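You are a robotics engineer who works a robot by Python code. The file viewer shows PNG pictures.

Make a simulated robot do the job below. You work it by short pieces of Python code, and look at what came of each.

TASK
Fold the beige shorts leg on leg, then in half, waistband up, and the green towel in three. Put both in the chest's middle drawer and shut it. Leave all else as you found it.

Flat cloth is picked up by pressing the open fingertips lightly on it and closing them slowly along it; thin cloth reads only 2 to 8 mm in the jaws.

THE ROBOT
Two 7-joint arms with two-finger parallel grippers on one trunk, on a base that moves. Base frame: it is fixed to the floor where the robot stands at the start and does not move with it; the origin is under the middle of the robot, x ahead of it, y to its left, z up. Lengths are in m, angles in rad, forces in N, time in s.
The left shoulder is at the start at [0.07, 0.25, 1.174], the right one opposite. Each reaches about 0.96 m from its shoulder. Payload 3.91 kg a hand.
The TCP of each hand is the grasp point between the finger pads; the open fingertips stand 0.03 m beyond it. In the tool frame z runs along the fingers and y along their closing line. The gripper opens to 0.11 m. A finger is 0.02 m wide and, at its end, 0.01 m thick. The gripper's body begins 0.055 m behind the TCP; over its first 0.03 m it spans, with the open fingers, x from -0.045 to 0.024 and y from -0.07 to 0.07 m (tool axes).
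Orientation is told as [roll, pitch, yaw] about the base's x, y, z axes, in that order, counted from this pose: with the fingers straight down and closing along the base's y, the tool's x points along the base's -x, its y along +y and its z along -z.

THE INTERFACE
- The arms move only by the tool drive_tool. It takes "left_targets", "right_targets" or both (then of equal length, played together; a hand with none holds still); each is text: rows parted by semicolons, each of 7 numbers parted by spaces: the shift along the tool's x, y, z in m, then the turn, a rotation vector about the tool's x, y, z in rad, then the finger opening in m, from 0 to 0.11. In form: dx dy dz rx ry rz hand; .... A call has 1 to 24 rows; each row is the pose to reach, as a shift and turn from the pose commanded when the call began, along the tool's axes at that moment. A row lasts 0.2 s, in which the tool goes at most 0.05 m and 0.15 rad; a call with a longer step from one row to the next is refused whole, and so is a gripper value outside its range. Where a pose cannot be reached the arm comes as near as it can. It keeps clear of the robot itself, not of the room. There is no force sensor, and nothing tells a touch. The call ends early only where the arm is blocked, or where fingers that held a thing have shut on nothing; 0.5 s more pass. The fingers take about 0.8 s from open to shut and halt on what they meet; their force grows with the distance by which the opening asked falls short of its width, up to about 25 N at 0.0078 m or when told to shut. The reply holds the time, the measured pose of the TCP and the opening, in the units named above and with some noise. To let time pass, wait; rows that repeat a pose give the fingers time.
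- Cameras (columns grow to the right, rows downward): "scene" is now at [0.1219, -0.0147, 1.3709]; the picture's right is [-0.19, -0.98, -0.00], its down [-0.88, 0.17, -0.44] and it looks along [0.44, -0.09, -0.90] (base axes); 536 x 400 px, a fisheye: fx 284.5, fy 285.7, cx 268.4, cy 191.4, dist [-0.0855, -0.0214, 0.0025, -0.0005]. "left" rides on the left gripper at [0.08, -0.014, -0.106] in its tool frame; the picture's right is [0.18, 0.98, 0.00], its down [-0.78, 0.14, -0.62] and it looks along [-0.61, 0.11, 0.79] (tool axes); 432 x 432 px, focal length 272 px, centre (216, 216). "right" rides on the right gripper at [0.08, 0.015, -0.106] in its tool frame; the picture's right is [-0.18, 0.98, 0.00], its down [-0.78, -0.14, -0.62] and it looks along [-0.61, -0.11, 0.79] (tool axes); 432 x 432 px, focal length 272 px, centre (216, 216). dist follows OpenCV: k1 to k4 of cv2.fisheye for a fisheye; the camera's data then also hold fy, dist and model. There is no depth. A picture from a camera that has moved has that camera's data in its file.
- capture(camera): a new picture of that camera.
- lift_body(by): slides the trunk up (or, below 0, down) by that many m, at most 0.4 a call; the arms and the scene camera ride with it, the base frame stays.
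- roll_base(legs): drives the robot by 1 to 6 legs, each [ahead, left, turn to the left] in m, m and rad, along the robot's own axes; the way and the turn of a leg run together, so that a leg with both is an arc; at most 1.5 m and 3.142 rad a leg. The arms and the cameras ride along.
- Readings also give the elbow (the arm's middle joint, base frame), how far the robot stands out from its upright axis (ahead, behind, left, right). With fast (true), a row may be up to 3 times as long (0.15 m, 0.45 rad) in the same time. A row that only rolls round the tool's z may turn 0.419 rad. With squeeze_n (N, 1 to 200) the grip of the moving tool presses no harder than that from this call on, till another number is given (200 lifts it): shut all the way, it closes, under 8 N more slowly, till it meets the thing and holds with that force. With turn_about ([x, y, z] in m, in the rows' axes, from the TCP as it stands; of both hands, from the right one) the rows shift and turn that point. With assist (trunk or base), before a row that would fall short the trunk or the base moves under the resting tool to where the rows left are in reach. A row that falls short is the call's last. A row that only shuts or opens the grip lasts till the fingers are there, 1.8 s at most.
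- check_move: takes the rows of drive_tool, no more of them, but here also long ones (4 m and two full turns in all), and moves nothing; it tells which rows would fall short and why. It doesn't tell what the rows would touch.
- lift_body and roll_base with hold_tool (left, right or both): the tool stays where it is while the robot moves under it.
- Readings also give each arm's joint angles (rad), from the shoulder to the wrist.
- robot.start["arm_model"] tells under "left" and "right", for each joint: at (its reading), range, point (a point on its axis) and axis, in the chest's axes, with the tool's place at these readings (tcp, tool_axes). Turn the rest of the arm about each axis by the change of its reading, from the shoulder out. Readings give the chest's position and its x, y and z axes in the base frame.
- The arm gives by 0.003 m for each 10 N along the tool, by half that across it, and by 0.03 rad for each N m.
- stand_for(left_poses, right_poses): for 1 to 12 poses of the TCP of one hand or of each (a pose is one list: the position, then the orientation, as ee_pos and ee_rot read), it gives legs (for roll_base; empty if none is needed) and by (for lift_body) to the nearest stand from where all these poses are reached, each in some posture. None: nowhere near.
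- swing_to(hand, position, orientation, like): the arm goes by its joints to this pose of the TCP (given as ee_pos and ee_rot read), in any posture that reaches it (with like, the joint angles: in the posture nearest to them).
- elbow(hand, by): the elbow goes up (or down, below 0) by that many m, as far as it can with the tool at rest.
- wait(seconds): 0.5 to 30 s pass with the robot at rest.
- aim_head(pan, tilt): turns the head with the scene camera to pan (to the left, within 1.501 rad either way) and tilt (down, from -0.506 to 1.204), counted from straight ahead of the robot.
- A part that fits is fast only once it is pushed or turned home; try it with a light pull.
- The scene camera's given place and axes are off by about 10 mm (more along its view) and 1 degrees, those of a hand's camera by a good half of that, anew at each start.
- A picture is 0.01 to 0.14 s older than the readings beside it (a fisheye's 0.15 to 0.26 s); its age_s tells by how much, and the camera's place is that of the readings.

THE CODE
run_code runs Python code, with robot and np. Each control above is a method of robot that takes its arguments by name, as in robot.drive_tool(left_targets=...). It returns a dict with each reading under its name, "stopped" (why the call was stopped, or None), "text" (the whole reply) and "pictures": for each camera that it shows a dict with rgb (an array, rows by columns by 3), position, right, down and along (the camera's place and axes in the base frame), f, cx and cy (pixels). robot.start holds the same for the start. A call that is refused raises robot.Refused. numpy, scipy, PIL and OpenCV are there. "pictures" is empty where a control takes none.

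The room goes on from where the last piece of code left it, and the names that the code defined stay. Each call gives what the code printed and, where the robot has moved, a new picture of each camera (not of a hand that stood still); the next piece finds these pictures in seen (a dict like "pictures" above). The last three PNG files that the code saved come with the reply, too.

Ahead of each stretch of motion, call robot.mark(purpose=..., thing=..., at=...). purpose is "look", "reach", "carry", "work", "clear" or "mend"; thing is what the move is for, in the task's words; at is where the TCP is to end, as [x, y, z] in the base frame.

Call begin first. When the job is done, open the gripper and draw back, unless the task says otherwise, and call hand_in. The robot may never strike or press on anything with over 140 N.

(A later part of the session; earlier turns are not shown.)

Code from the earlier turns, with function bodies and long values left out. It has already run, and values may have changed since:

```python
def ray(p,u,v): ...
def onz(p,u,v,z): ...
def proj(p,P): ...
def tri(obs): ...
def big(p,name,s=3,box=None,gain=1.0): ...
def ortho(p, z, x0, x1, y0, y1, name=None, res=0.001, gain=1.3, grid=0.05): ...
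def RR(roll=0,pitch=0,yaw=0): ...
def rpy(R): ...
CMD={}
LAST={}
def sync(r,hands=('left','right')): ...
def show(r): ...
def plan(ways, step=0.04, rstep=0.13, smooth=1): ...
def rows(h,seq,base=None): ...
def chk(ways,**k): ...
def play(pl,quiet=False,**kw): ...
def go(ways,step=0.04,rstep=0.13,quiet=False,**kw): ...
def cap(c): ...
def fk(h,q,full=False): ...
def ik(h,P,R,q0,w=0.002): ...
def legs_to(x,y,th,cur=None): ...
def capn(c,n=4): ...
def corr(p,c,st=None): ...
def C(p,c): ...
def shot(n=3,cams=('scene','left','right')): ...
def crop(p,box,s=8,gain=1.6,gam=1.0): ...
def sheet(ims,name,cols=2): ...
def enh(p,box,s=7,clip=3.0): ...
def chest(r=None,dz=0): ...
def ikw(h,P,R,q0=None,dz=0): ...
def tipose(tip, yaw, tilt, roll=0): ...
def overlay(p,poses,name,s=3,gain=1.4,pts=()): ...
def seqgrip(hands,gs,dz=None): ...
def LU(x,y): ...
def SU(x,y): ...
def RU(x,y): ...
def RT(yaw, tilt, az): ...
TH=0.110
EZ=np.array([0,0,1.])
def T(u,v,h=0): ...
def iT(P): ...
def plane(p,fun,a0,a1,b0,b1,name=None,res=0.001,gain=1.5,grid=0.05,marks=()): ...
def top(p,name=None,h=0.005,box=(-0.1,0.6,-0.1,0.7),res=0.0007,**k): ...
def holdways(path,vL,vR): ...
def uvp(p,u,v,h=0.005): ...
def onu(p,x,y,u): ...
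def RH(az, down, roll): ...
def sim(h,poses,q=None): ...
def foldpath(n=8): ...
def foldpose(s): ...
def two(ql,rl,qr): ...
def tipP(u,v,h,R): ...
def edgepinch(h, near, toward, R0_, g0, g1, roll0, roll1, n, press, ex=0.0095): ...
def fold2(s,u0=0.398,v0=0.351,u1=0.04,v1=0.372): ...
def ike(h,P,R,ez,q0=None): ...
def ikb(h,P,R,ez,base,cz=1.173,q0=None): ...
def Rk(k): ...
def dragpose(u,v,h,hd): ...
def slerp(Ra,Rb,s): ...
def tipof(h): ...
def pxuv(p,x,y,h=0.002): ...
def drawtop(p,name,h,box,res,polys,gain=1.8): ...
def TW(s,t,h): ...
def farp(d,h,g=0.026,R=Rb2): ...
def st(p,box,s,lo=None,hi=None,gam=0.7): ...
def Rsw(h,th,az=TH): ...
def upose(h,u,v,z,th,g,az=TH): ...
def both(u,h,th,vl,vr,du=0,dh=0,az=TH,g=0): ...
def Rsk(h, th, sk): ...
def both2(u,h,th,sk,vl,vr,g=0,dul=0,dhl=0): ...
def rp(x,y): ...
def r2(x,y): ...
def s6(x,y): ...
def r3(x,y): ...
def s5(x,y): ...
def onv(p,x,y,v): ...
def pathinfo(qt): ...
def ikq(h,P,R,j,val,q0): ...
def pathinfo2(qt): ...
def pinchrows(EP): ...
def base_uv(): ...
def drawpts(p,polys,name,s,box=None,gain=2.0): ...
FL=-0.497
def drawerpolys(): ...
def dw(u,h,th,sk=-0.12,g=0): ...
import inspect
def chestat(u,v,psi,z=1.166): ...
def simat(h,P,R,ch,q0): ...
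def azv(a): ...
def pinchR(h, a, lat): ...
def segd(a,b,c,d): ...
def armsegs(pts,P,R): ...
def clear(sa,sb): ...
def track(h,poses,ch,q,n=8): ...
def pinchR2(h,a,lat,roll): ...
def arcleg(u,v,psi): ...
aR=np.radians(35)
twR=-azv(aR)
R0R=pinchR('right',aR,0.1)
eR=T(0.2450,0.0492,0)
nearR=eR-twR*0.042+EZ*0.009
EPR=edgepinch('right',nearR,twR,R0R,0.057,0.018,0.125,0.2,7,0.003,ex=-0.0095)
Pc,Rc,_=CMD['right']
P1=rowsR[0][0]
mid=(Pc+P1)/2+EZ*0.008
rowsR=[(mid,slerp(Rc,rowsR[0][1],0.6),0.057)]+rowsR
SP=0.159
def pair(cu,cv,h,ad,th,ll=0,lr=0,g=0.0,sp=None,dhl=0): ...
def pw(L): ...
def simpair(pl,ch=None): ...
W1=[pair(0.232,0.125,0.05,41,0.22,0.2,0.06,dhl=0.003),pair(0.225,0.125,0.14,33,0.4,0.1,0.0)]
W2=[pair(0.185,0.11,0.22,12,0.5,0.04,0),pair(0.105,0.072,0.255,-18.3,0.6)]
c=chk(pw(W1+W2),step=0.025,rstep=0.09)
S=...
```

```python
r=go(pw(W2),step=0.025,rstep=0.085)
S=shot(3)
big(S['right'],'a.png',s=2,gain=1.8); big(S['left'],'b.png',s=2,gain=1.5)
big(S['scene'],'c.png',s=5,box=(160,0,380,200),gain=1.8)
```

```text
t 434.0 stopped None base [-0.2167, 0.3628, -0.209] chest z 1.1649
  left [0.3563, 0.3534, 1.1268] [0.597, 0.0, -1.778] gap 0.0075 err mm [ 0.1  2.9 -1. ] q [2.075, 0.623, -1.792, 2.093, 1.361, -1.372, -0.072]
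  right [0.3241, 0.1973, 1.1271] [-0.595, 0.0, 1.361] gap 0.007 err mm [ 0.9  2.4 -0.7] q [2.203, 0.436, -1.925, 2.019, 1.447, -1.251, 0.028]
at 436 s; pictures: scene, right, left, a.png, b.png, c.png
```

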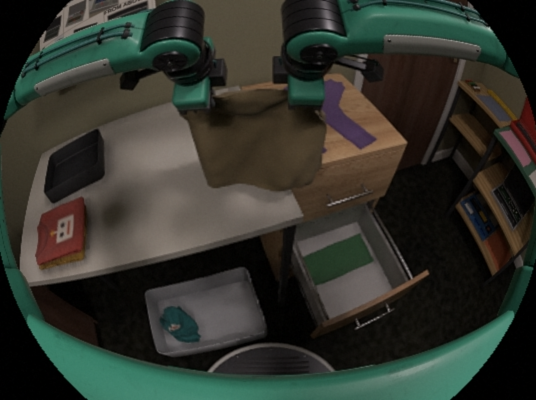

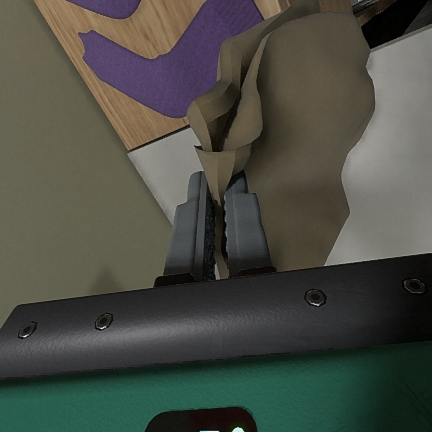

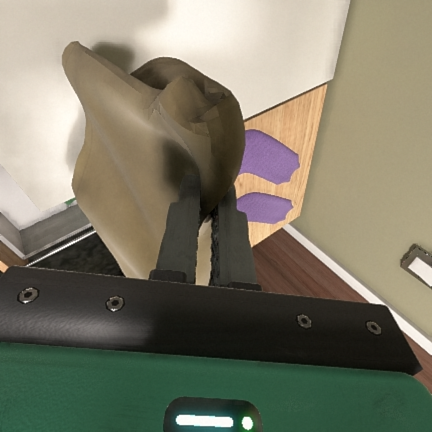

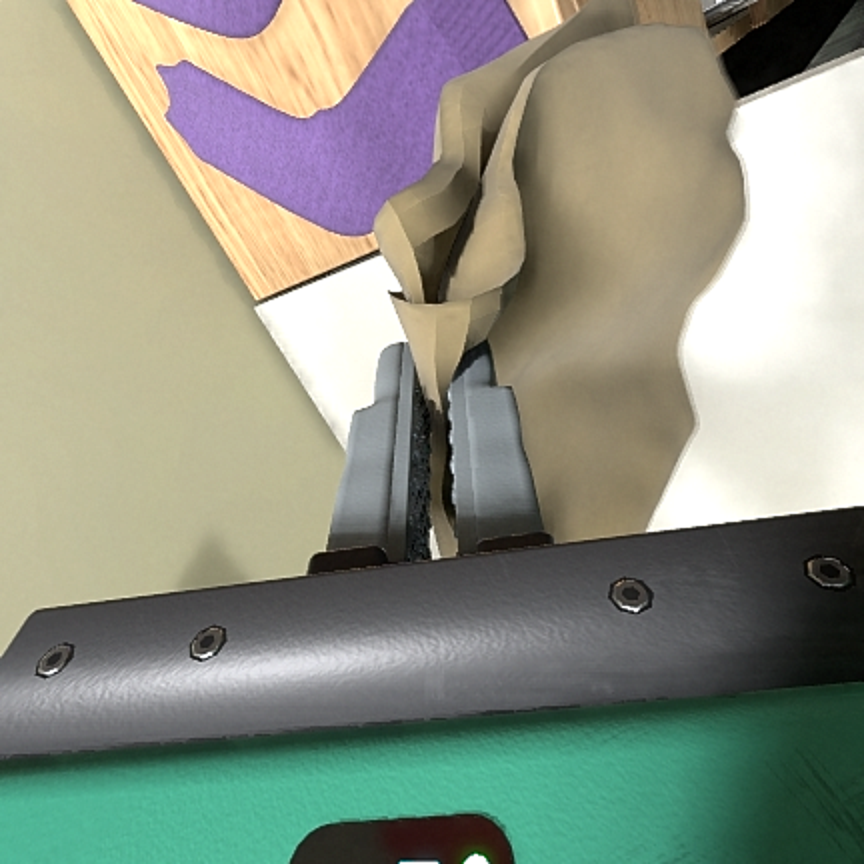

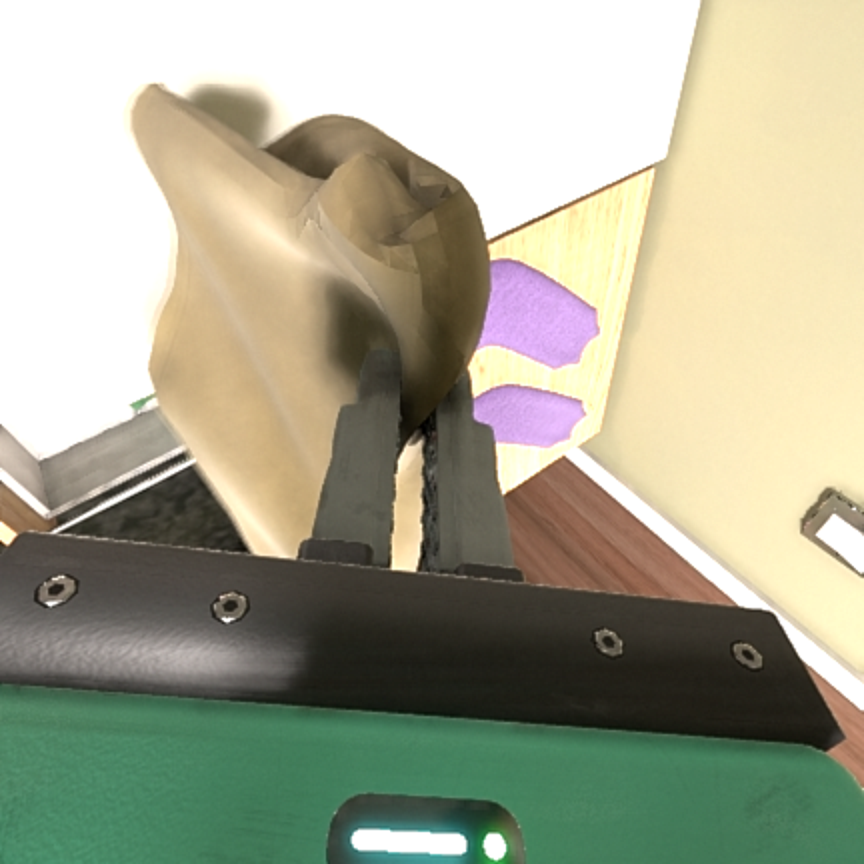

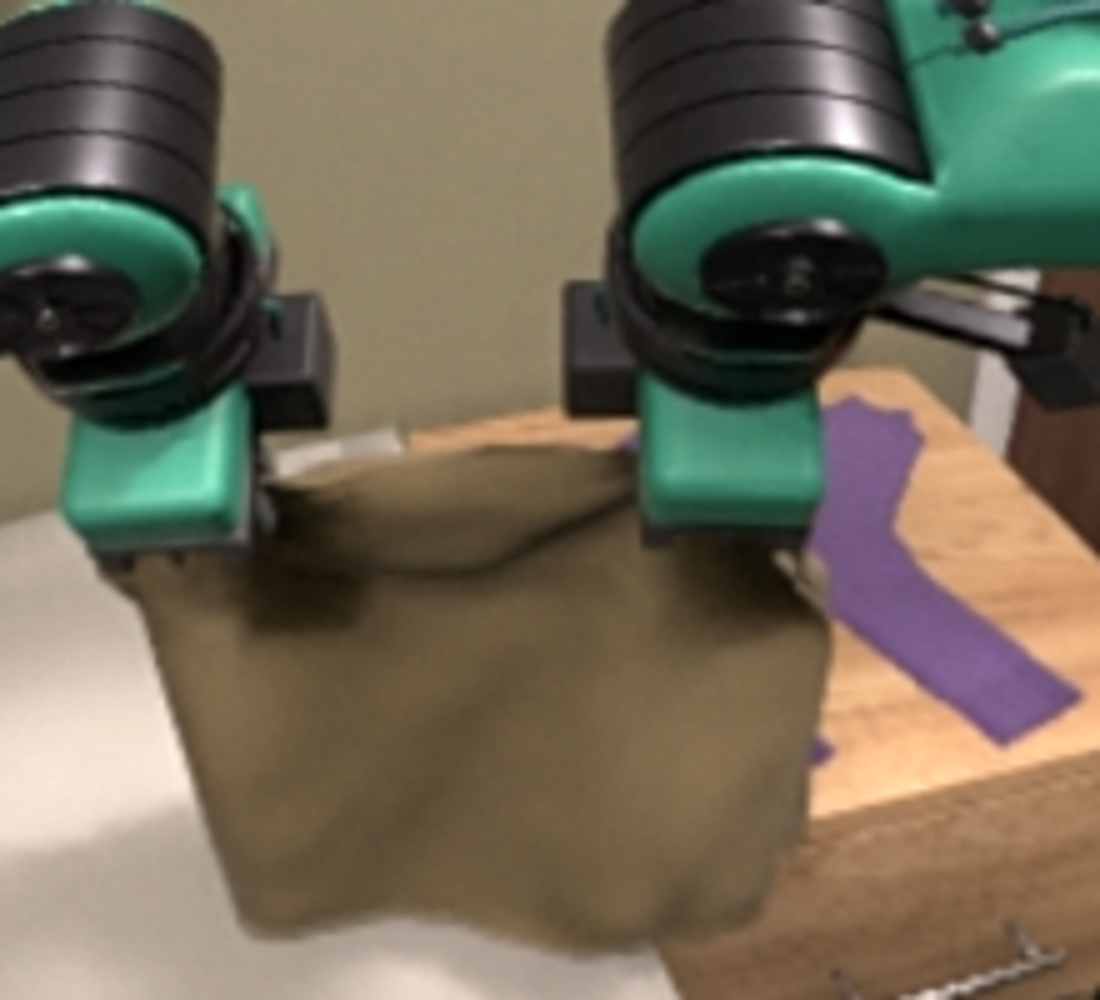

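```python
def rel(P):
    c=(tipof('left')+tipof('right'))/2; a=np.radians(-18.3); d=np.array(P)-c
    return np.round([d@azv(a),d@azv(a+np.pi/2),d[2]],3)
def tri2(p1,x1,p2,x2):
    o1,o2=np.array(p1['position']),np.array(p2['position']); d1,d2=ray(p1,*x1),ray(p2,*x2)
    t=np.linalg.lstsq(np.c_[d1,-d2],o2-o1,rcond=None)[0]; a,b=o1+d1*t[0],o2+d2*t[1]
    return (a+b)/2,np.linalg.norm(a-b)
for nm,c,x1,x2 in [('hemL','left',(210,186),(72,46)),('hem low','left',(282,190),(75,185)),('hem low R','right',(282,190),(372,95)),('hemR','right',(313,182),(350,13)),('notch','right',(245,183),(340,175))]:
    P,e=tri2(S['scene'],x1,S[c],x2); print(nm,rel(P),round(e,3))
# silhouette on the vertical plane through the tips
c=(tipof('left')+tipof('right'))/2; n=azv(np.radians(-18.3))
for off in(0.0,0.02):
  print([tuple(rel(np.array(S['scene']['position'])+ray(S['scene'],*px)*((c+n*off-np.array(S['scene']['position']))@n)/(ray(S['scene'],*px)@n))[1:]) for px in [(181,113),(189,122),(210,186),(282,190),(313,182),(322,167),(326,125)]])
```

```text
hemL [-0.017  0.111 -0.225] 0.001
hem low [-0.033 -0.051 -0.229] 0.01
hem low R [-0.037 -0.054 -0.217] 0.0
hemR [-0.009 -0.125 -0.223] 0.002
notch [-0.02   0.031 -0.207] 0.009
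[(np.float64(0.14), np.float64(-0.027)), (np.float64(0.128), np.float64(-0.051)), (np.float64(0.117), np.float64(-0.245)), (np.float64(-0.056), np.float64(-0.263)), (np.float64(-0.129), np.float64(-0.235)), (np.float64(-0.144), np.float64(-0.183)), (np.float64(-0.137), np.float64(-0.064))]
[(np.float64(0.148), np.float64(-0.041)), (np.float64(0.136), np.float64(-0.066)), (np.float64(0.123), np.float64(-0.269)), (np.float64(-0.058), np.float64(-0.288)), (np.float64(-0.134), np.float64(-0.258)), (np.float64(-0.149), np.float64(-0.205)), (np.float64(-0.142), np.float64(-0.08))]
at 436 s; pictures: none, as the robot has not moved
```

```python
def arcleg2(u,v,psi,cur=None):
    P=T(u,v,0); l=legs_to(P[0],P[1],TH+psi,cur); t=l[2]; k=np.sinc(t/2/np.pi); c,s=np.cos(-t/2),np.sin(-t/2)
    return [float((c*l[0]-s*l[1])/k),float((s*l[0]+c*l[1])/k),float(t)],[P[0],P[1],TH+psi]
l1,b1=arcleg2(-0.59,0.07,-0.30); l2,b2=arcleg2(-0.605,-0.228,0.0,b1); print(l1,l2)
robot.mark(purpose='carry',thing='beige shorts',at=[float(x) for x in T(-0.04,-0.13,0.28)])
r=robot.roll_base(legs=[l1,l2]); sync(r); CMD['left'][2]=0; CMD['right'][2]=0; show(r)
b=LAST['robot x, y, heading']; print(np.round(iT([b[0],b[1],0]),3),b[2]-TH)
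print(np.round(iT(tipof('left')),3),np.round(iT(tipof('right')),3))
S=shot(3)
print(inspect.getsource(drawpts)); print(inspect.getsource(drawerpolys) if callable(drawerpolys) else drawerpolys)
big(S['scene'],'c.png',s=3,box=(120,0,420,330),gain=1.8)
```

```text
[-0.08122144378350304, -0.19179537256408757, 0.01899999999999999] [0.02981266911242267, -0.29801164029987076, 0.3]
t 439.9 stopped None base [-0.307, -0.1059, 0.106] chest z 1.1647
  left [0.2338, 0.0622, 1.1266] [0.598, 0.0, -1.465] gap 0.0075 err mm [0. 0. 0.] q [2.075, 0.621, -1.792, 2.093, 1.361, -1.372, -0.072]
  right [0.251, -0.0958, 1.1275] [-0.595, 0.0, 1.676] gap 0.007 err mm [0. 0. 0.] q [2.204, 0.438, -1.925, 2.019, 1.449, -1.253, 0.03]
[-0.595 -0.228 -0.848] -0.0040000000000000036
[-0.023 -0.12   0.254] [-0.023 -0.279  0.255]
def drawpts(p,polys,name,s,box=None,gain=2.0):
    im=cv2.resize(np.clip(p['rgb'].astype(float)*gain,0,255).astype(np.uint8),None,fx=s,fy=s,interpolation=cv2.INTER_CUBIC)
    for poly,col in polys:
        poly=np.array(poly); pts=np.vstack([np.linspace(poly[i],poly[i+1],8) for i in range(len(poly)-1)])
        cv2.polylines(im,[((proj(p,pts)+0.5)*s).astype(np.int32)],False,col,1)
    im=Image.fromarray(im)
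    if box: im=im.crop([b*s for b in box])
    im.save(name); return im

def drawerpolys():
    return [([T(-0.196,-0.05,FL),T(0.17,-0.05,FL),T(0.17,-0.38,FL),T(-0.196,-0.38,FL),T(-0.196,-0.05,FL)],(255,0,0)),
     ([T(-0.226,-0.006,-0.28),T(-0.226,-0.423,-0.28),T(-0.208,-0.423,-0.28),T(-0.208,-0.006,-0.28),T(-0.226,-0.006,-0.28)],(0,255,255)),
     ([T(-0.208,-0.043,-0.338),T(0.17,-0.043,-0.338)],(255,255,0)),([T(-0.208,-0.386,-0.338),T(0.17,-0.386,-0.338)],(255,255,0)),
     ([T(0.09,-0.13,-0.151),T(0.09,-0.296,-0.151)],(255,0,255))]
at 442 s; pictures: scene, right, left, c.png
```

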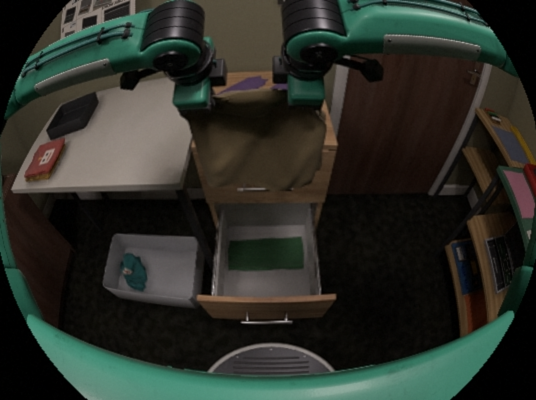

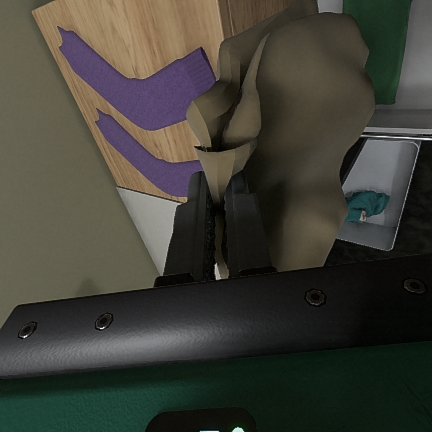

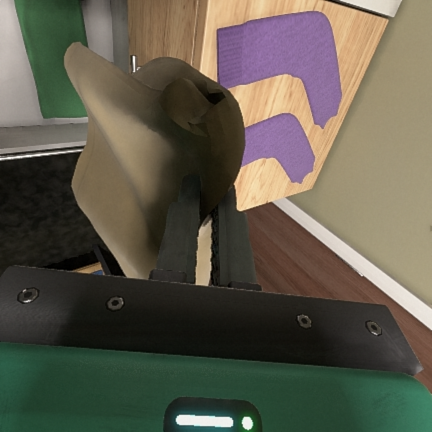

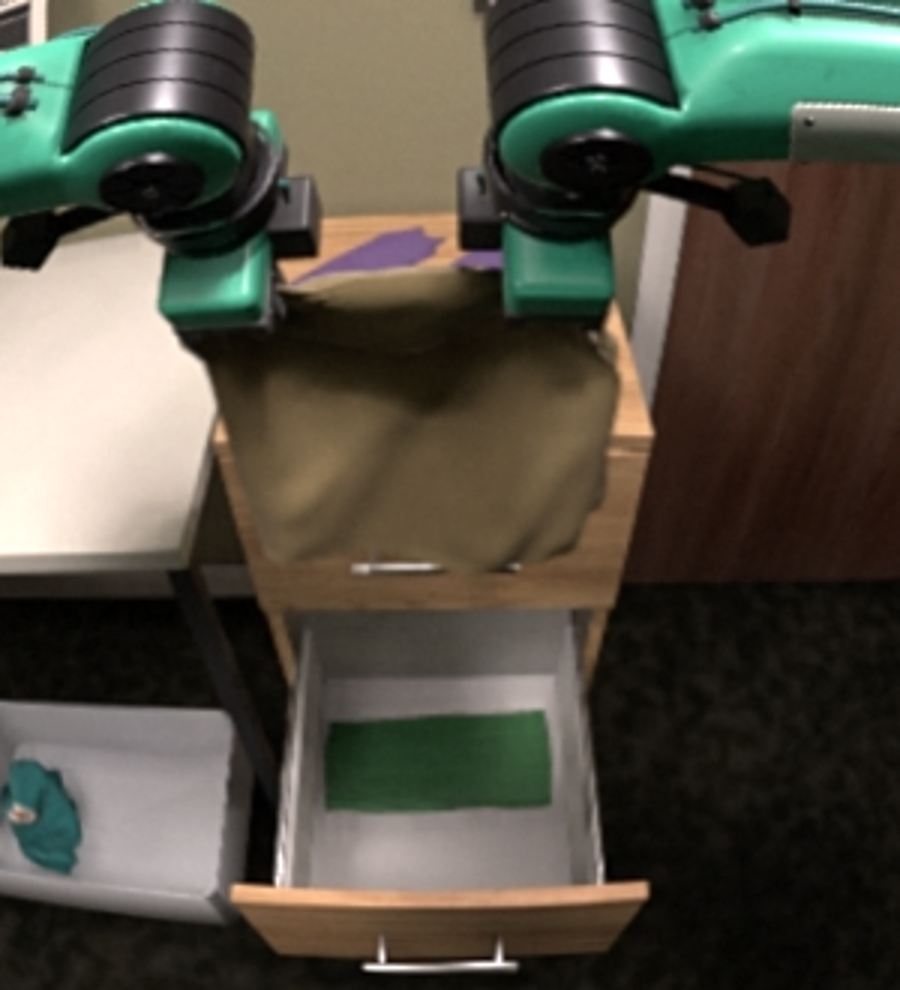

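```python
drawpts(S['scene'],drawerpolys(),'a.png',4,box=(180,150,360,340))
def dp(u,h,th,g=0.0,cv=-0.208): return pair(u,cv,h,0,th,g=g)
# body clearances along a path
def bodypts(P,R):
    pts=[]
    for x in(-0.045,0.024):
        for y in(-0.07,0.07):
            for z in(-0.055,-0.085,-0.12): pts.append(P+R@[x,y,z])
    for y in(-0.03,0.03):
        for z in(-0.09,-0.135):
            for x in(0.06,0.10): pts.append(P+R@[x,y,z])
    return np.array([iT(p) for p in pts])
path=[dp(0.0,-0.10,0.65),dp(0.02,-0.19,0.75),dp(0.06,-0.245,0.8),dp(0.06,-0.27,0.75),dp(0.02,-0.315,0.6),dp(-0.03,-0.365,0.4),dp(-0.075,-0.41,0.15),dp(-0.105,-0.438,0.0)]
for dz in(-0.3,-0.38):
    c,A=chest(dz=dz); q1=np.array(LAST['left_joint angles']); q2=np.array(LAST['right_joint angles']); print('dz',dz)
    for L_,R_ in path:
        q1,e1,p1=simat('left',L_[0],L_[1],(c,A),q1); q2,e2,p2=simat('right',R_[0],R_[1],(c,A),q2)
        bp=bodypts(*L_[:2]); br=bodypts(*R_[:2])
        dh=np.hypot(bp[:12,0]-0.09,bp[:12,2]+0.151).min()-0.006
        print(np.round(q1,2),round(e1,3),round(e2,3),'elbL',np.round(iT(p1[3]),2),'wrL',np.round(iT(p1[5]),2),'handle',round(dh,3),'umin',round(bp[:,0].min(),3),'camL',np.round([bp[12:,0].max(),bp[12:,1].max(),bp[12:,2].min()],3))
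```

```text
dz -0.3
[ 1.98  0.58 -1.86  2.07  1.17 -1.31  0.01] 0.0 0.0 elbL [-0.21  0.23  0.15] wrL [-0.13 -0.13  0.08] handle 0.176 umin -0.147 camL [-0.049 -0.028 -0.023]
[ 1.81  0.55 -1.97  2.07  0.83 -1.27  0.16] 0.0 0.0 elbL [-0.18  0.22  0.09] wrL [-0.13 -0.13 -0.03] handle 0.098 umin -0.133 camL [-0.04  -0.028 -0.123]
[ 1.7   0.51 -2.02  1.94  0.67 -1.19  0.19] 0.0 0.0 elbL [-0.17  0.2   0.05] wrL [-0.1  -0.13 -0.09] handle 0.039 umin -0.096 camL [-0.005 -0.028 -0.183]
[ 1.67  0.5  -2.03  1.9   0.69 -1.16  0.17] 0.0 0.0 elbL [-0.17  0.2   0.04] wrL [-0.09 -0.13 -0.11] handle 0.032 umin -0.093 camL [ 0.    -0.028 -0.203]
[ 1.62  0.5  -2.05  1.92  0.79 -1.14  0.15] 0.0 0.0 elbL [-0.17  0.2   0.02] wrL [-0.1  -0.13 -0.13] handle 0.075 umin -0.122 camL [-0.023 -0.028 -0.233]
[ 1.56  0.5  -2.06  1.92  0.93 -1.12  0.1 ] 0.0 0.0 elbL [-0.17  0.2   0.  ] wrL [-0.12 -0.13 -0.16] handle 0.118 umin -0.153 camL [-0.049 -0.028 -0.266]
[ 1.49  0.49 -2.05  1.86  1.17 -1.09 -0.04] 0.0 0.0 elbL [-0.17  0.19 -0.02] wrL [-0.11 -0.13 -0.19] handle 0.149 umin -0.167 camL [-0.063 -0.028 -0.296]
[ 1.44  0.48 -2.05  1.81  1.3  -1.09 -0.13] 0.0 0.0 elbL [-0.17  0.19 -0.04] wrL [-0.11 -0.13 -0.22] handle 0.179 umin -0.175 camL [-0.075 -0.028 -0.318]
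dz -0.38
[ 2.09  0.59 -1.78  2.02  1.35 -1.37 -0.1 ] 0.0 0.0 elbL [-0.23  0.23  0.1 ] wrL [-0.13 -0.13  0.08] handle 0.176 umin -0.147 camL [-0.049 -0.028 -0.023]
[ 1.94  0.57 -1.89  2.07  1.02 -1.3   0.06] 0.0 0.0 elbL [-0.2   0.23  0.05] wrL [-0.13 -0.13 -0.03] handle 0.098 umin -0.133 camL [-0.04  -0.028 -0.123]
[ 1.83  0.54 -1.95  1.98  0.83 -1.22  0.1 ] 0.0 0.0 elbL [-0.18  0.21  0.02] wrL [-0.1  -0.13 -0.09] handle 0.039 umin -0.096 camL [-0.005 -0.028 -0.183]
[ 1.8   0.53 -1.96  1.95  0.85 -1.2   0.08] 0.0 0.0 elbL [-0.18  0.21  0.01] wrL [-0.09 -0.13 -0.11] handle 0.032 umin -0.093 camL [ 0.    -0.028 -0.203]
[ 1.75  0.54 -1.98  1.98  0.95 -1.2   0.08] 0.0 0.0 elbL [-0.18  0.21 -0.01] wrL [-0.1  -0.13 -0.13] handle 0.075 umin -0.122 camL [-0.023 -0.028 -0.233]
[ 1.69  0.53 -1.99  2.    1.09 -1.19  0.04] 0.0 0.0 elbL [-0.18  0.21 -0.03] wrL [-0.12 -0.13 -0.16] handle 0.118 umin -0.153 camL [-0.049 -0.028 -0.266]
[ 1.62  0.53 -1.98  1.95  1.3  -1.18 -0.07] 0.0 0.0 elbL [-0.17  0.21 -0.06] wrL [-0.11 -0.13 -0.19] handle 0.149 umin -0.167 camL [-0.063 -0.028 -0.296]
[ 1.56  0.52 -1.99  1.92  1.41 -1.18 -0.14] 0.0 0.0 elbL [-0.17  0.21 -0.08] wrL [-0.11 -0.13 -0.22] handle 0.179 umin -0.175 camL [-0.075 -0.028 -0.318]
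at 442 s; pictures: a.png
```

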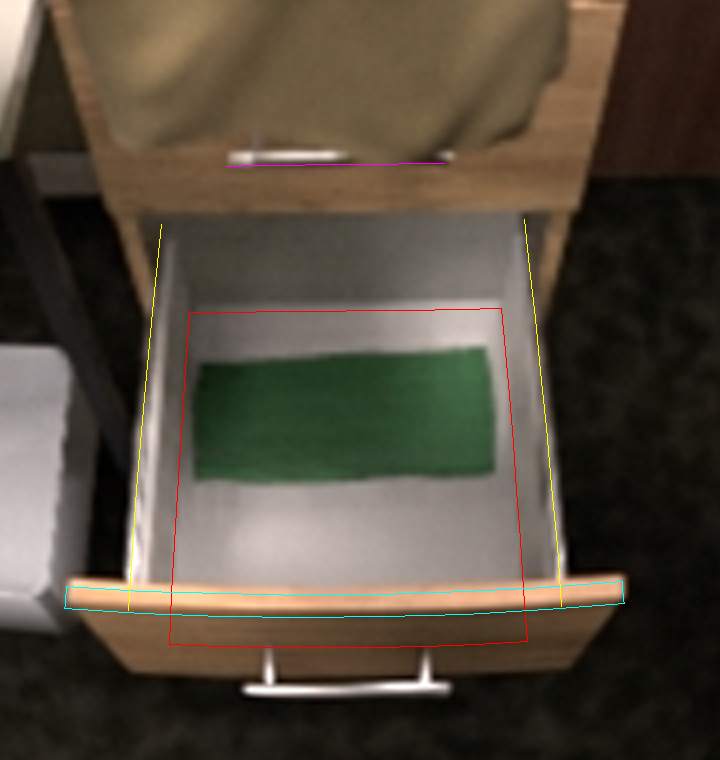

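```python
robot.mark(purpose='carry',thing='beige shorts',at=[float(x) for x in path[2][0][0]])
r=robot.lift_body(by=-0.30); sync(r); CMD['left'][2]=0; CMD['right'][2]=0; show(r)
ways=pw(path[:3]); c=chk(ways,step=0.025,rstep=0.08)
if 'short' not in c['text']:
    r=go(ways,step=0.025,rstep=0.08)
    S=shot(3)
    big(S['right'],'a.png',s=2,gain=2.0); big(S['left'],'b.png',s=2,gain=1.8)
    big(S['scene'],'c.png',s=4,box=(150,80,400,330),gain=2.0)
```

```text
t 446.1 stopped None base [-0.307, -0.1062, 0.104] chest z 0.8659
  left [0.2334, 0.0606, 0.8271] [0.598, 0.001, -1.465] gap 0.0075 err mm [0. 0. 0.] q [2.073, 0.621, -1.792, 2.093, 1.358, -1.372, -0.072]
  right [0.2514, -0.0976, 0.8279] [-0.595, -0.002, 1.676] gap 0.007 err mm [0. 0. 0.] q [2.201, 0.436, -1.925, 2.018, 1.445, -1.251, 0.028]
9 rows: every row is in reach
t 449.5 stopped None base [-0.307, -0.1062, 0.104] chest z 0.8647
  left [0.3135, 0.0629, 0.6235] [0.799, 0.0, -1.463] gap 0.0075 err mm [ 1.3  0.3 -0.4] q [1.705, 0.522, -2.026, 1.948, 0.661, -1.182, 0.194]
  right [0.3306, -0.095, 0.6235] [-0.8, 0.004, 1.679] gap 0.007 err mm [ 1.   0.4 -0.4] q [1.836, 0.333, -2.18, 1.894, 0.747, -1.114, 0.358]
at 452 s; pictures: scene, right, left, a.png, b.png, c.png
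```

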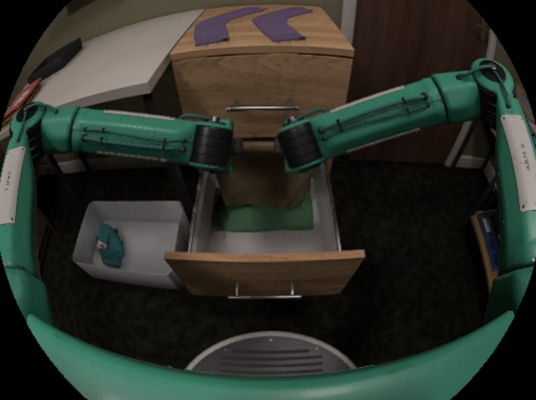

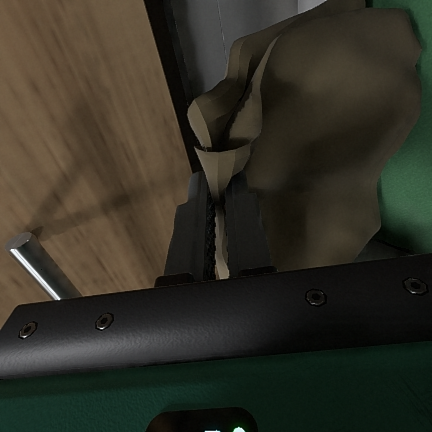

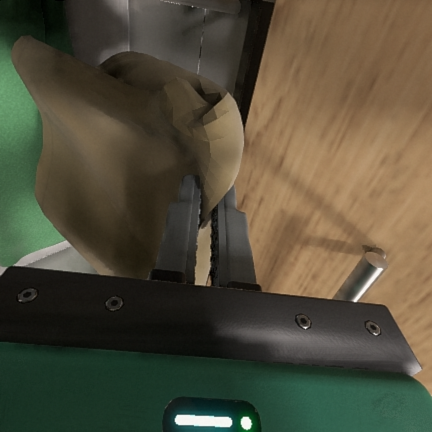

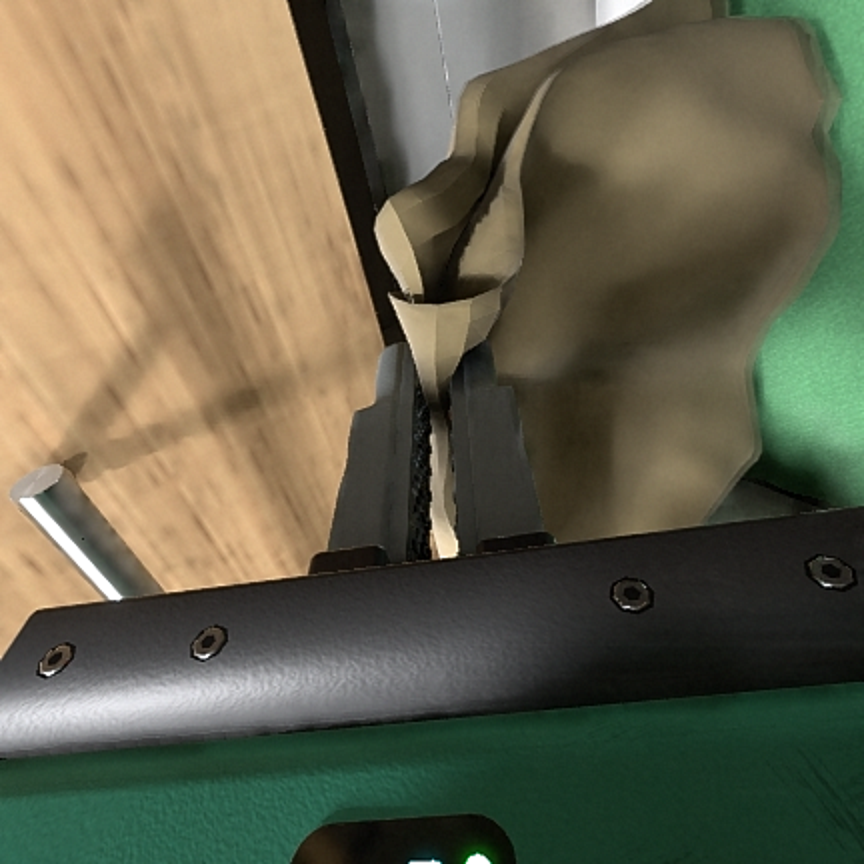

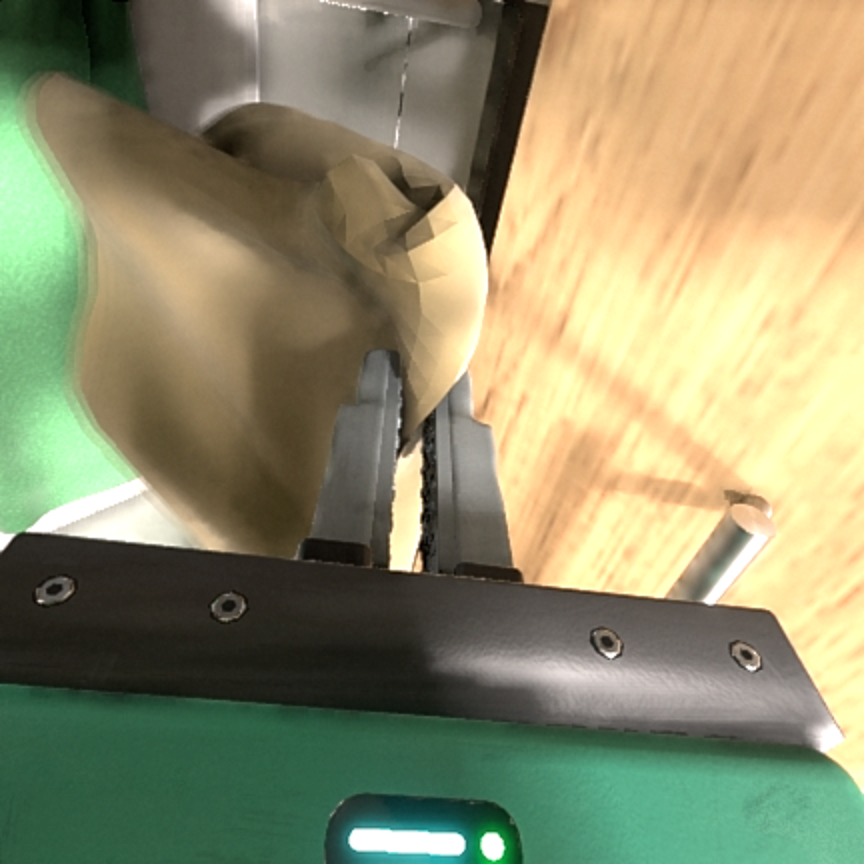

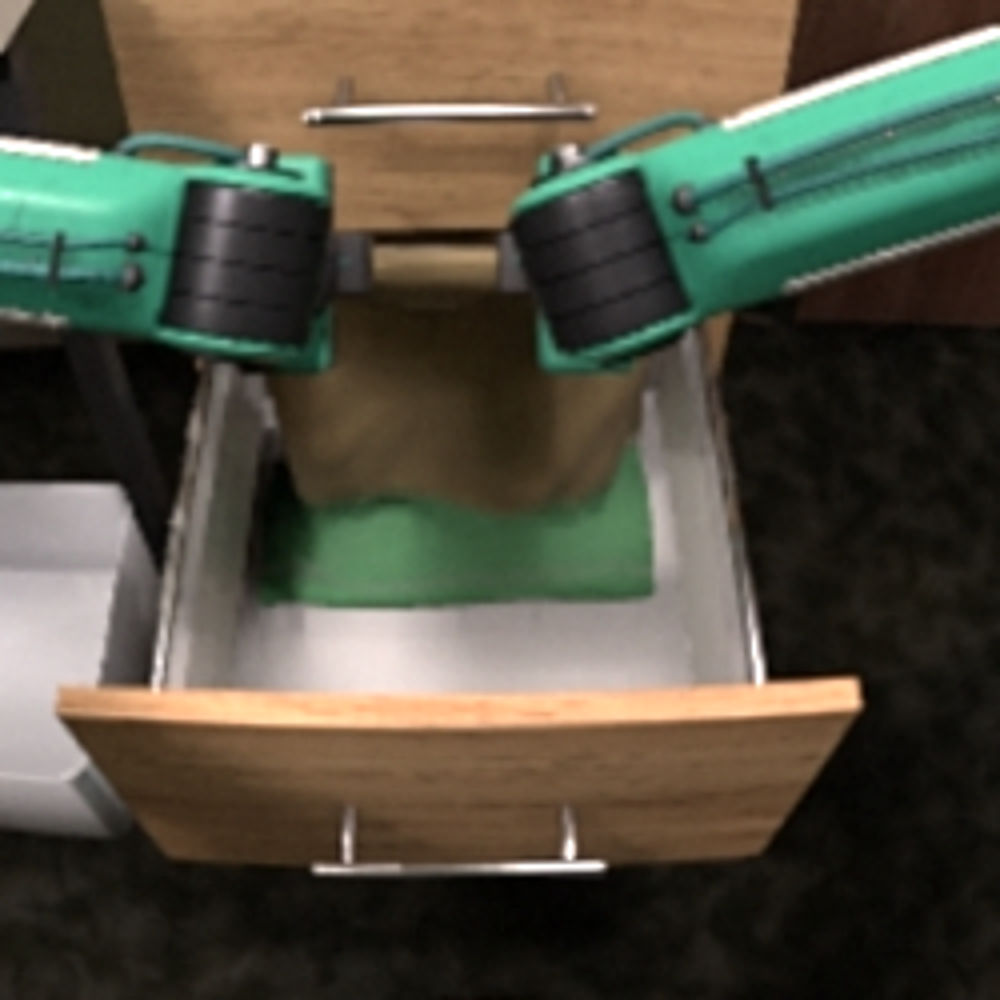

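```python
S=shot(3)
for nm,c,x1,x2 in [('hemL','left',(226,205),(15,38)),('hem low','left',(280,208),(38,190)),('hem low R','right',(280,208),(418,100)),('hemR','right',(302,203),(403,10)),('notch','right',(248,204),(378,180))]:
    P,e=tri2(S['scene'],x1,S[c],x2); print(nm,np.round(iT(P),3),round(e,3))
for px in[(101,68),(112,55),(130,50)]: print('waist',[pxuv(S['left'],*px,h) for h in(-0.46,-0.43)])
for px in[(222,229),(313,228),(305,182)]: print('towel',pxuv(S['scene'],*px,FL if abs(FL)<0.6 else -0.497))
st(S['left'],(0,0,300,300),3).save('a.png'); st(S['right'],(150,0,432,300),3).save('b.png')
```

```text
hemL [ 0.044 -0.097 -0.465] 0.006
hem low [ 0.036 -0.258 -0.479] 0.014
hem low R [ 0.028 -0.263 -0.46 ] 0.004
hemR [ 0.057 -0.331 -0.475] 0.002
notch [ 0.052 -0.167 -0.471] 0.005
waist [array([ 0.1129, -0.1169, -0.46  ]), array([ 0.0977, -0.1096, -0.43  ])]
waist [array([ 0.1262, -0.1047, -0.46  ]), array([ 0.1097, -0.0986, -0.43  ])]
waist [array([ 0.1476, -0.0995, -0.46  ]), array([ 0.129 , -0.0939, -0.43  ])]
towel [-0.0186 -0.0875 -0.497 ]
towel [-0.0192 -0.3595 -0.497 ]
towel [ 0.1599 -0.3508 -0.497 ]
at 452 s; pictures: a.png, b.png
```

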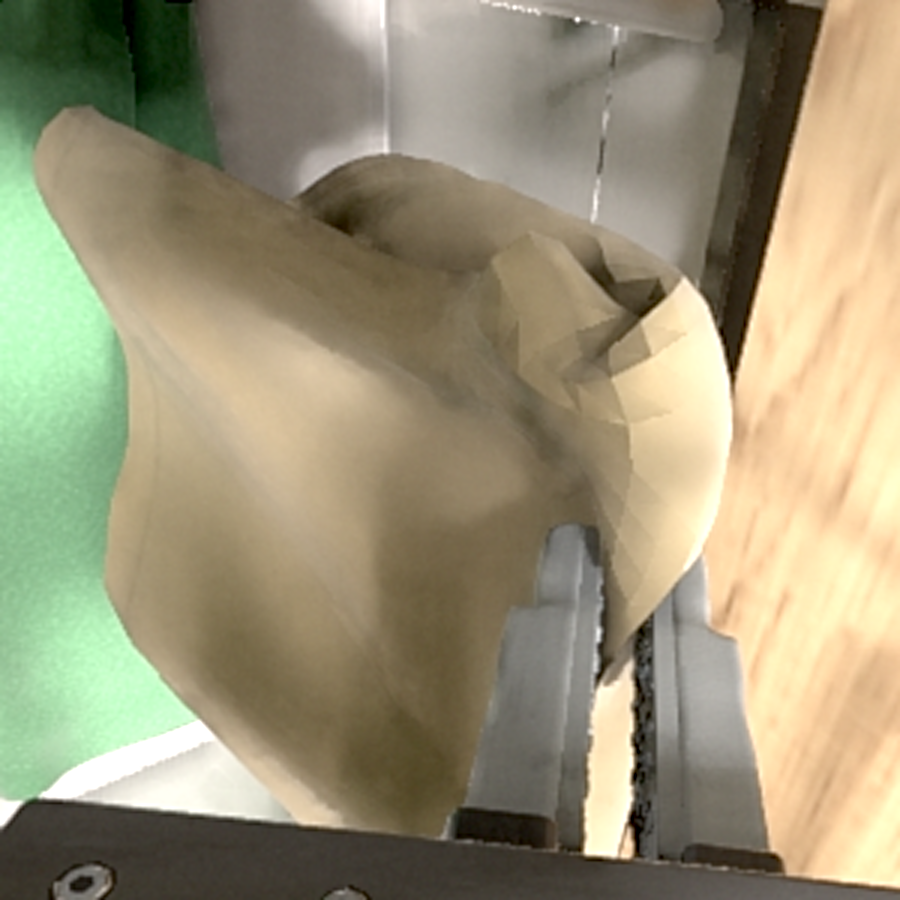

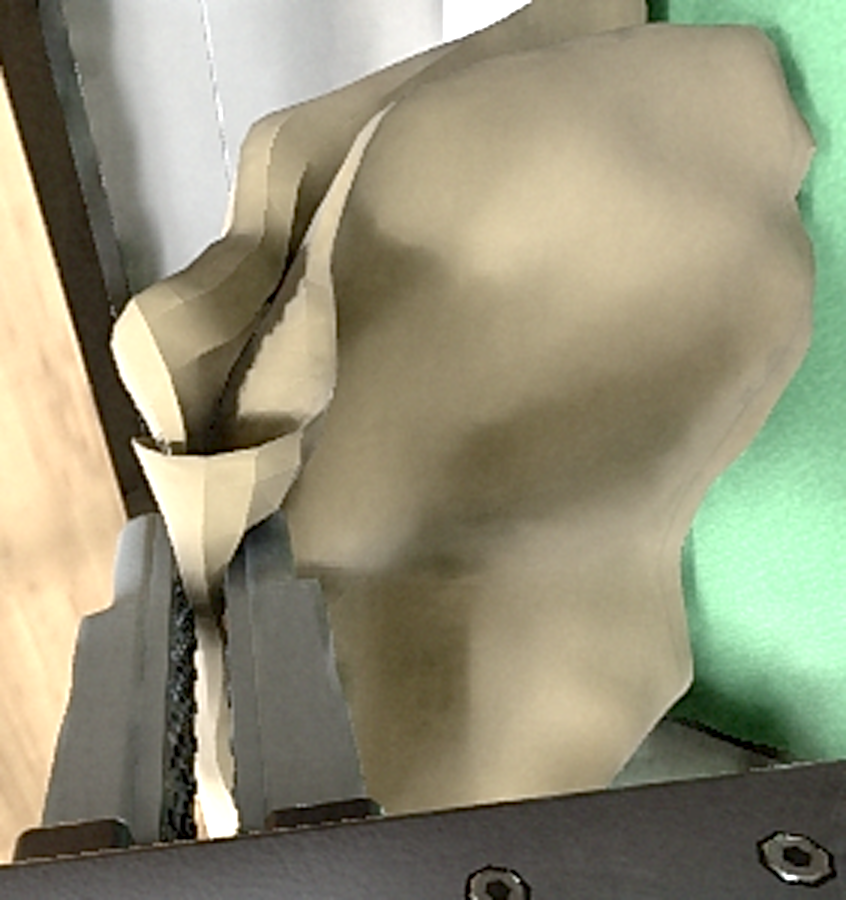

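```python
lay=[dp(0.078,-0.249,0.93),dp(0.088,-0.256,1.0),dp(0.084,-0.268,0.98),dp(0.045,-0.282,0.85),dp(0.008,-0.308,0.7),dp(-0.027,-0.341,0.52),dp(-0.06,-0.378,0.3),dp(-0.09,-0.412,0.08),dp(-0.112,-0.434,-0.08)]
for L_,R_ in lay:
    bp=bodypts(*L_[:2]); print(round(np.hypot(bp[:12,0]-0.09,bp[:12,2]+0.151).min()-0.006,3),round(bp[:,0].min(),3),np.round([bp[12:,0].max(),bp[12:,2].min()],3),end=' | ')
ways=pw(lay); steps=[0.012,0.008,0.008,0.018,0.02,0.02,0.02,0.02,0.015]
c=chk(ways,step=steps,rstep=0.09); simpair(plan(ways,steps,0.09))
if 'short' not in c['text']:
    robot.mark(purpose='carry',thing='beige shorts',at=[float(x) for x in lay[-1][0][0]])
    r=go(ways,step=steps,rstep=0.09)
    S=shot(3)
    st(S['right'],(0,0,432,330),2).save('a.png'); st(S['left'],(0,0,432,330),2).save('b.png')
    big(S['scene'],'c.png',s=4,box=(150,80,400,330),gain=2.0)
```

```text
0.033 -0.084 [-0.    -0.201] | 0.03 -0.076 [ 0.003 -0.216] | 0.033 -0.08 [ 0.001 -0.226] | 0.061 -0.114 [-0.025 -0.225] | 0.09 -0.142 [-0.046 -0.236] | 0.12 -0.162 [-0.061 -0.252] | 0.136 -0.171 [-0.067 -0.272] | 0.156 -0.172 [-0.07  -0.295] | 0.178 -0.175 [-0.069 -0.317] | 18 rows: every row is in reach
clear [0.049, 0.049, 0.049, 0.049, 0.049, 0.049, 0.049, 0.049, 0.049, 0.049, 0.049, 0.049, 0.049, 0.049, 0.049, 0.049, 0.049, 0.049]
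[ 1.44  0.48 -2.04  1.79  1.41 -1.11 -0.21] 0.0 [-0.17  0.19 -0.04] [ 1.53  0.33 -2.16  1.74  1.51 -1.   -0.16] 0.0 [-0.15 -0.59 -0.01]
t 456.2 stopped None base [-0.307, -0.1062, 0.104] chest z 0.8619
  left [0.1661, 0.0469, 0.4444] [-0.079, -0.004, -1.457] gap 0.0075 err mm [1.1 0.6 0.5] q [1.47, 0.478, -2.059, 1.801, 1.421, -1.086, -0.199]
  right [0.1833, -0.1105, 0.4434] [0.082, -0.005, 1.679] gap 0.007 err mm [ 0.9  1.2 -0.5] q [1.56, 0.316, -2.18, 1.745, 1.531, -0.974, -0.15]
at 456 s; pictures: scene, right, left, a.png, b.png, c.png
```

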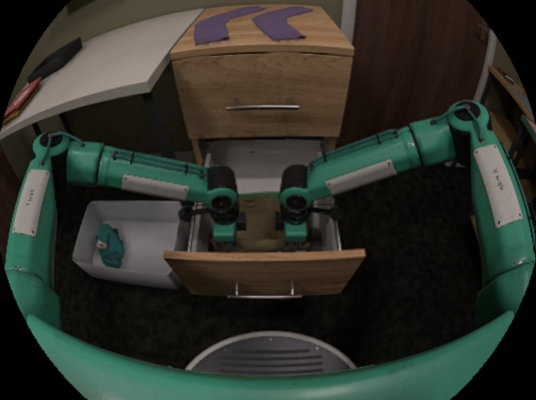

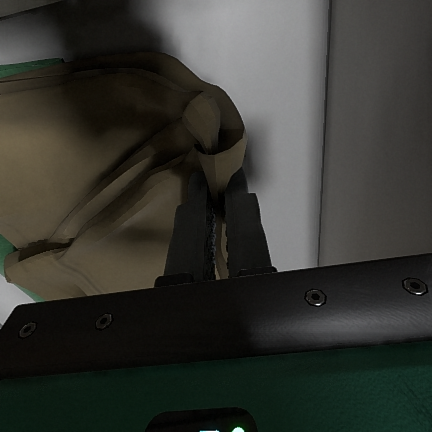

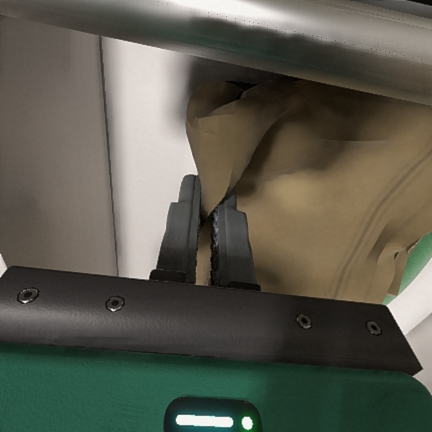

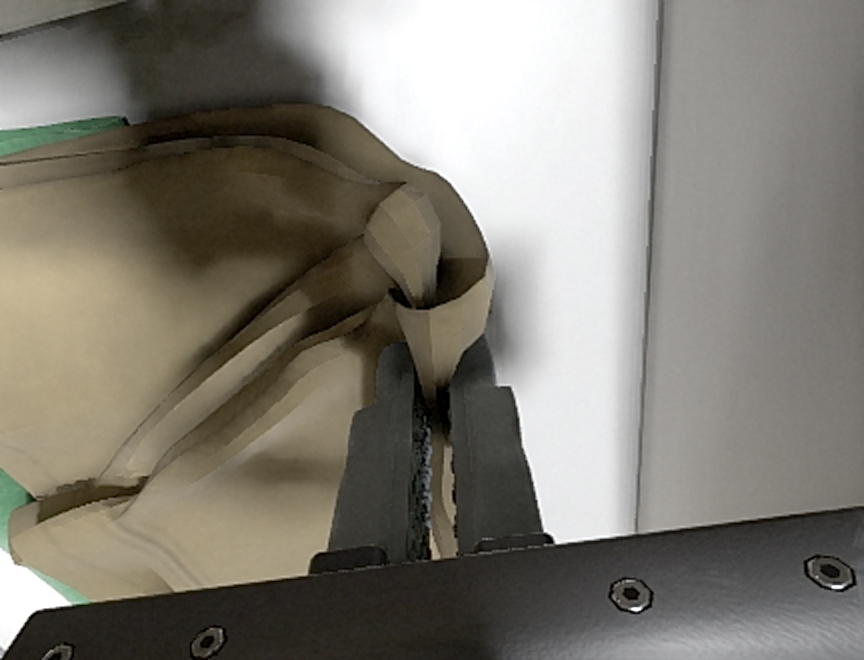

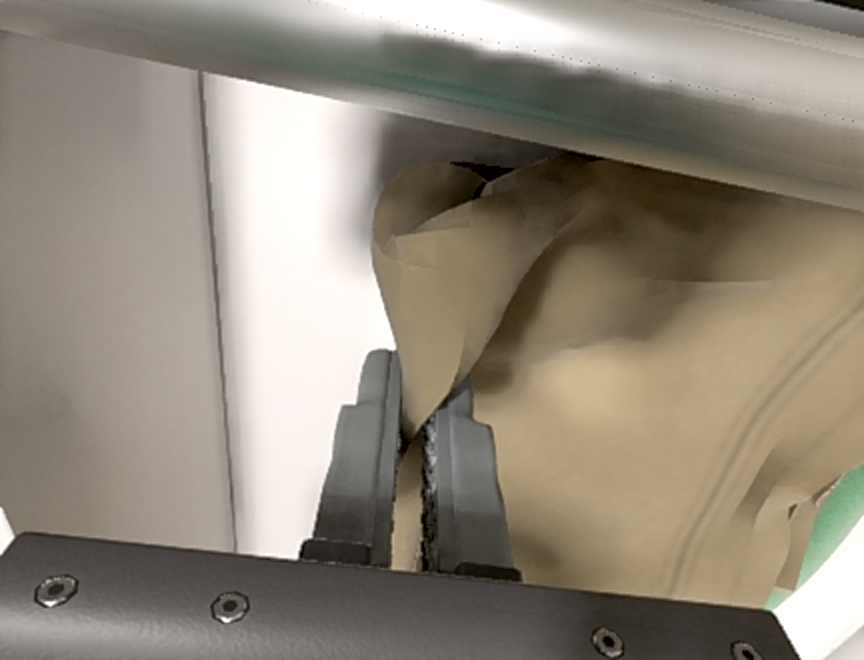

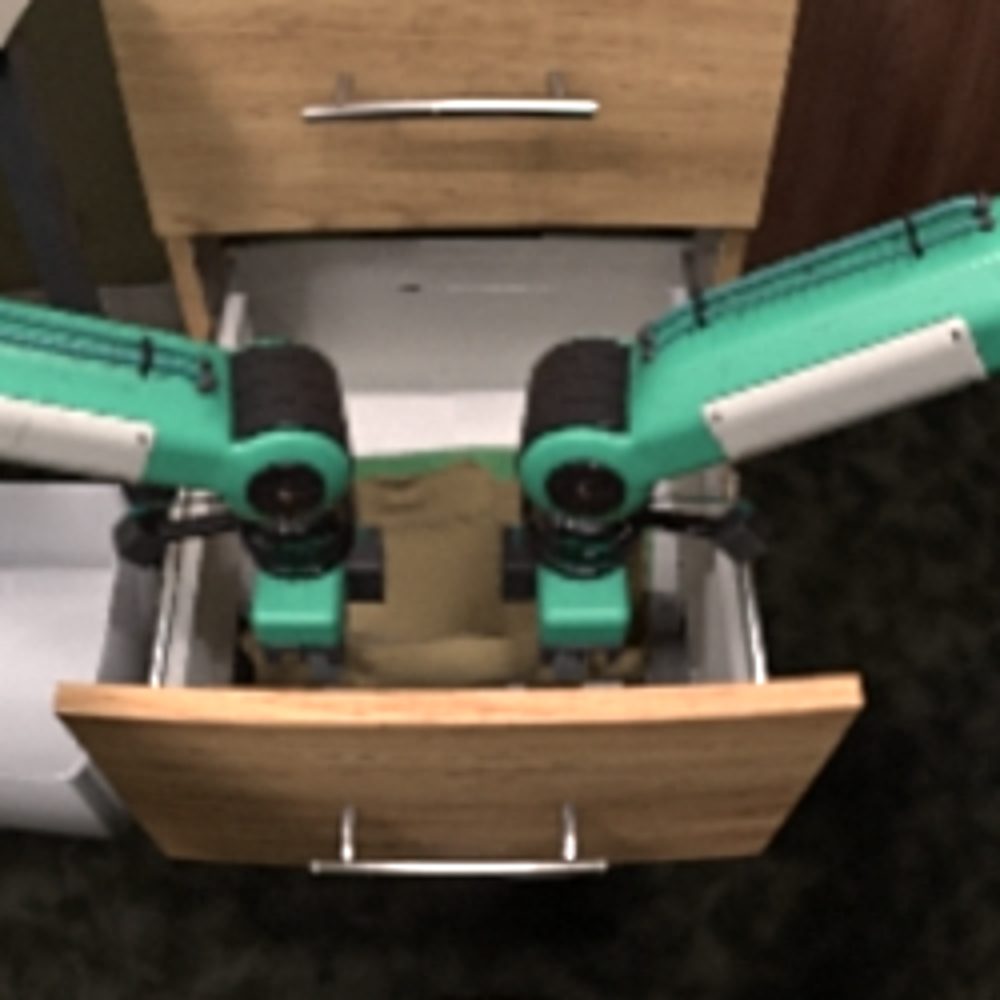

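```python
rel1=[dp(-0.124,-0.439,-0.17),dp(-0.131,-0.441,-0.23),dp(-0.136,-0.441,-0.27,0.02),dp(-0.142,-0.440,-0.3,0.034),dp(-0.148,-0.438,-0.32,0.038),dp(-0.150,-0.428,-0.32,0.04),dp(-0.147,-0.405,-0.29,0.04),dp(-0.138,-0.37,-0.2,0.042),dp(-0.125,-0.33,-0.1,0.045),dp(-0.11,-0.29,0.02,0.045),dp(-0.10,-0.25,0.12,0.045),dp(-0.095,-0.225,0.2,0.045)]
for L_,R_ in rel1:
    bp=bodypts(*L_[:2]); print(round(bp[:,0].min(),3),np.round([bp[12:,0].max(),bp[12:,2].min()],3),end=' | ')
pl=pw(rel1); c=robot.check_move(**{h+'_targets':rows(h,s) for h,s in pl.items()}); print(c['text'])
if 'short' not in c['text']:
    robot.mark(purpose='clear',thing='beige shorts',at=[float(x) for x in rel1[-1][0][0]])
    r=play(pl)
    S=shot(3)
    st(S['right'],(0,0,432,330),2).save('a.png'); st(S['left'],(0,0,432,330),2).save('b.png')
    big(S['scene'],'c.png',s=4,box=(150,80,400,330),gain=2.0)
```

```text
-0.179 [-0.067 -0.326] | -0.18 [-0.064 -0.331] | -0.181 [-0.063 -0.333] | -0.184 [-0.065 -0.334] | -0.188 [-0.068 -0.334] | -0.19 [-0.07  -0.324] | -0.19 [-0.071 -0.299] | -0.19 [-0.076 -0.258] | -0.186 [-0.079 -0.214] | -0.183 [-0.082 -0.171] | -0.187 [-0.085 -0.134] | -0.193 [-0.089 -0.113] | every row is in reach
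t 459.9 stopped None base [-0.307, -0.1062, 0.104] chest z 0.865
  left [0.1748, 0.048, 0.6521] [0.203, -0.002, -1.458] gap 0.0452 err mm [ 1.2  0.7 -0.3] q [1.833, 0.578, -1.936, 2.108, 1.435, -1.26, -0.021]
  right [0.1915, -0.1096, 0.6516] [-0.203, -0.003, 1.681] gap 0.0455 err mm [ 0.5  1.1 -0.8] q [1.948, 0.408, -2.054, 2.054, 1.518, -1.127, 0.047]
at 460 s; pictures: scene, right, left, a.png, b.png, c.png
```

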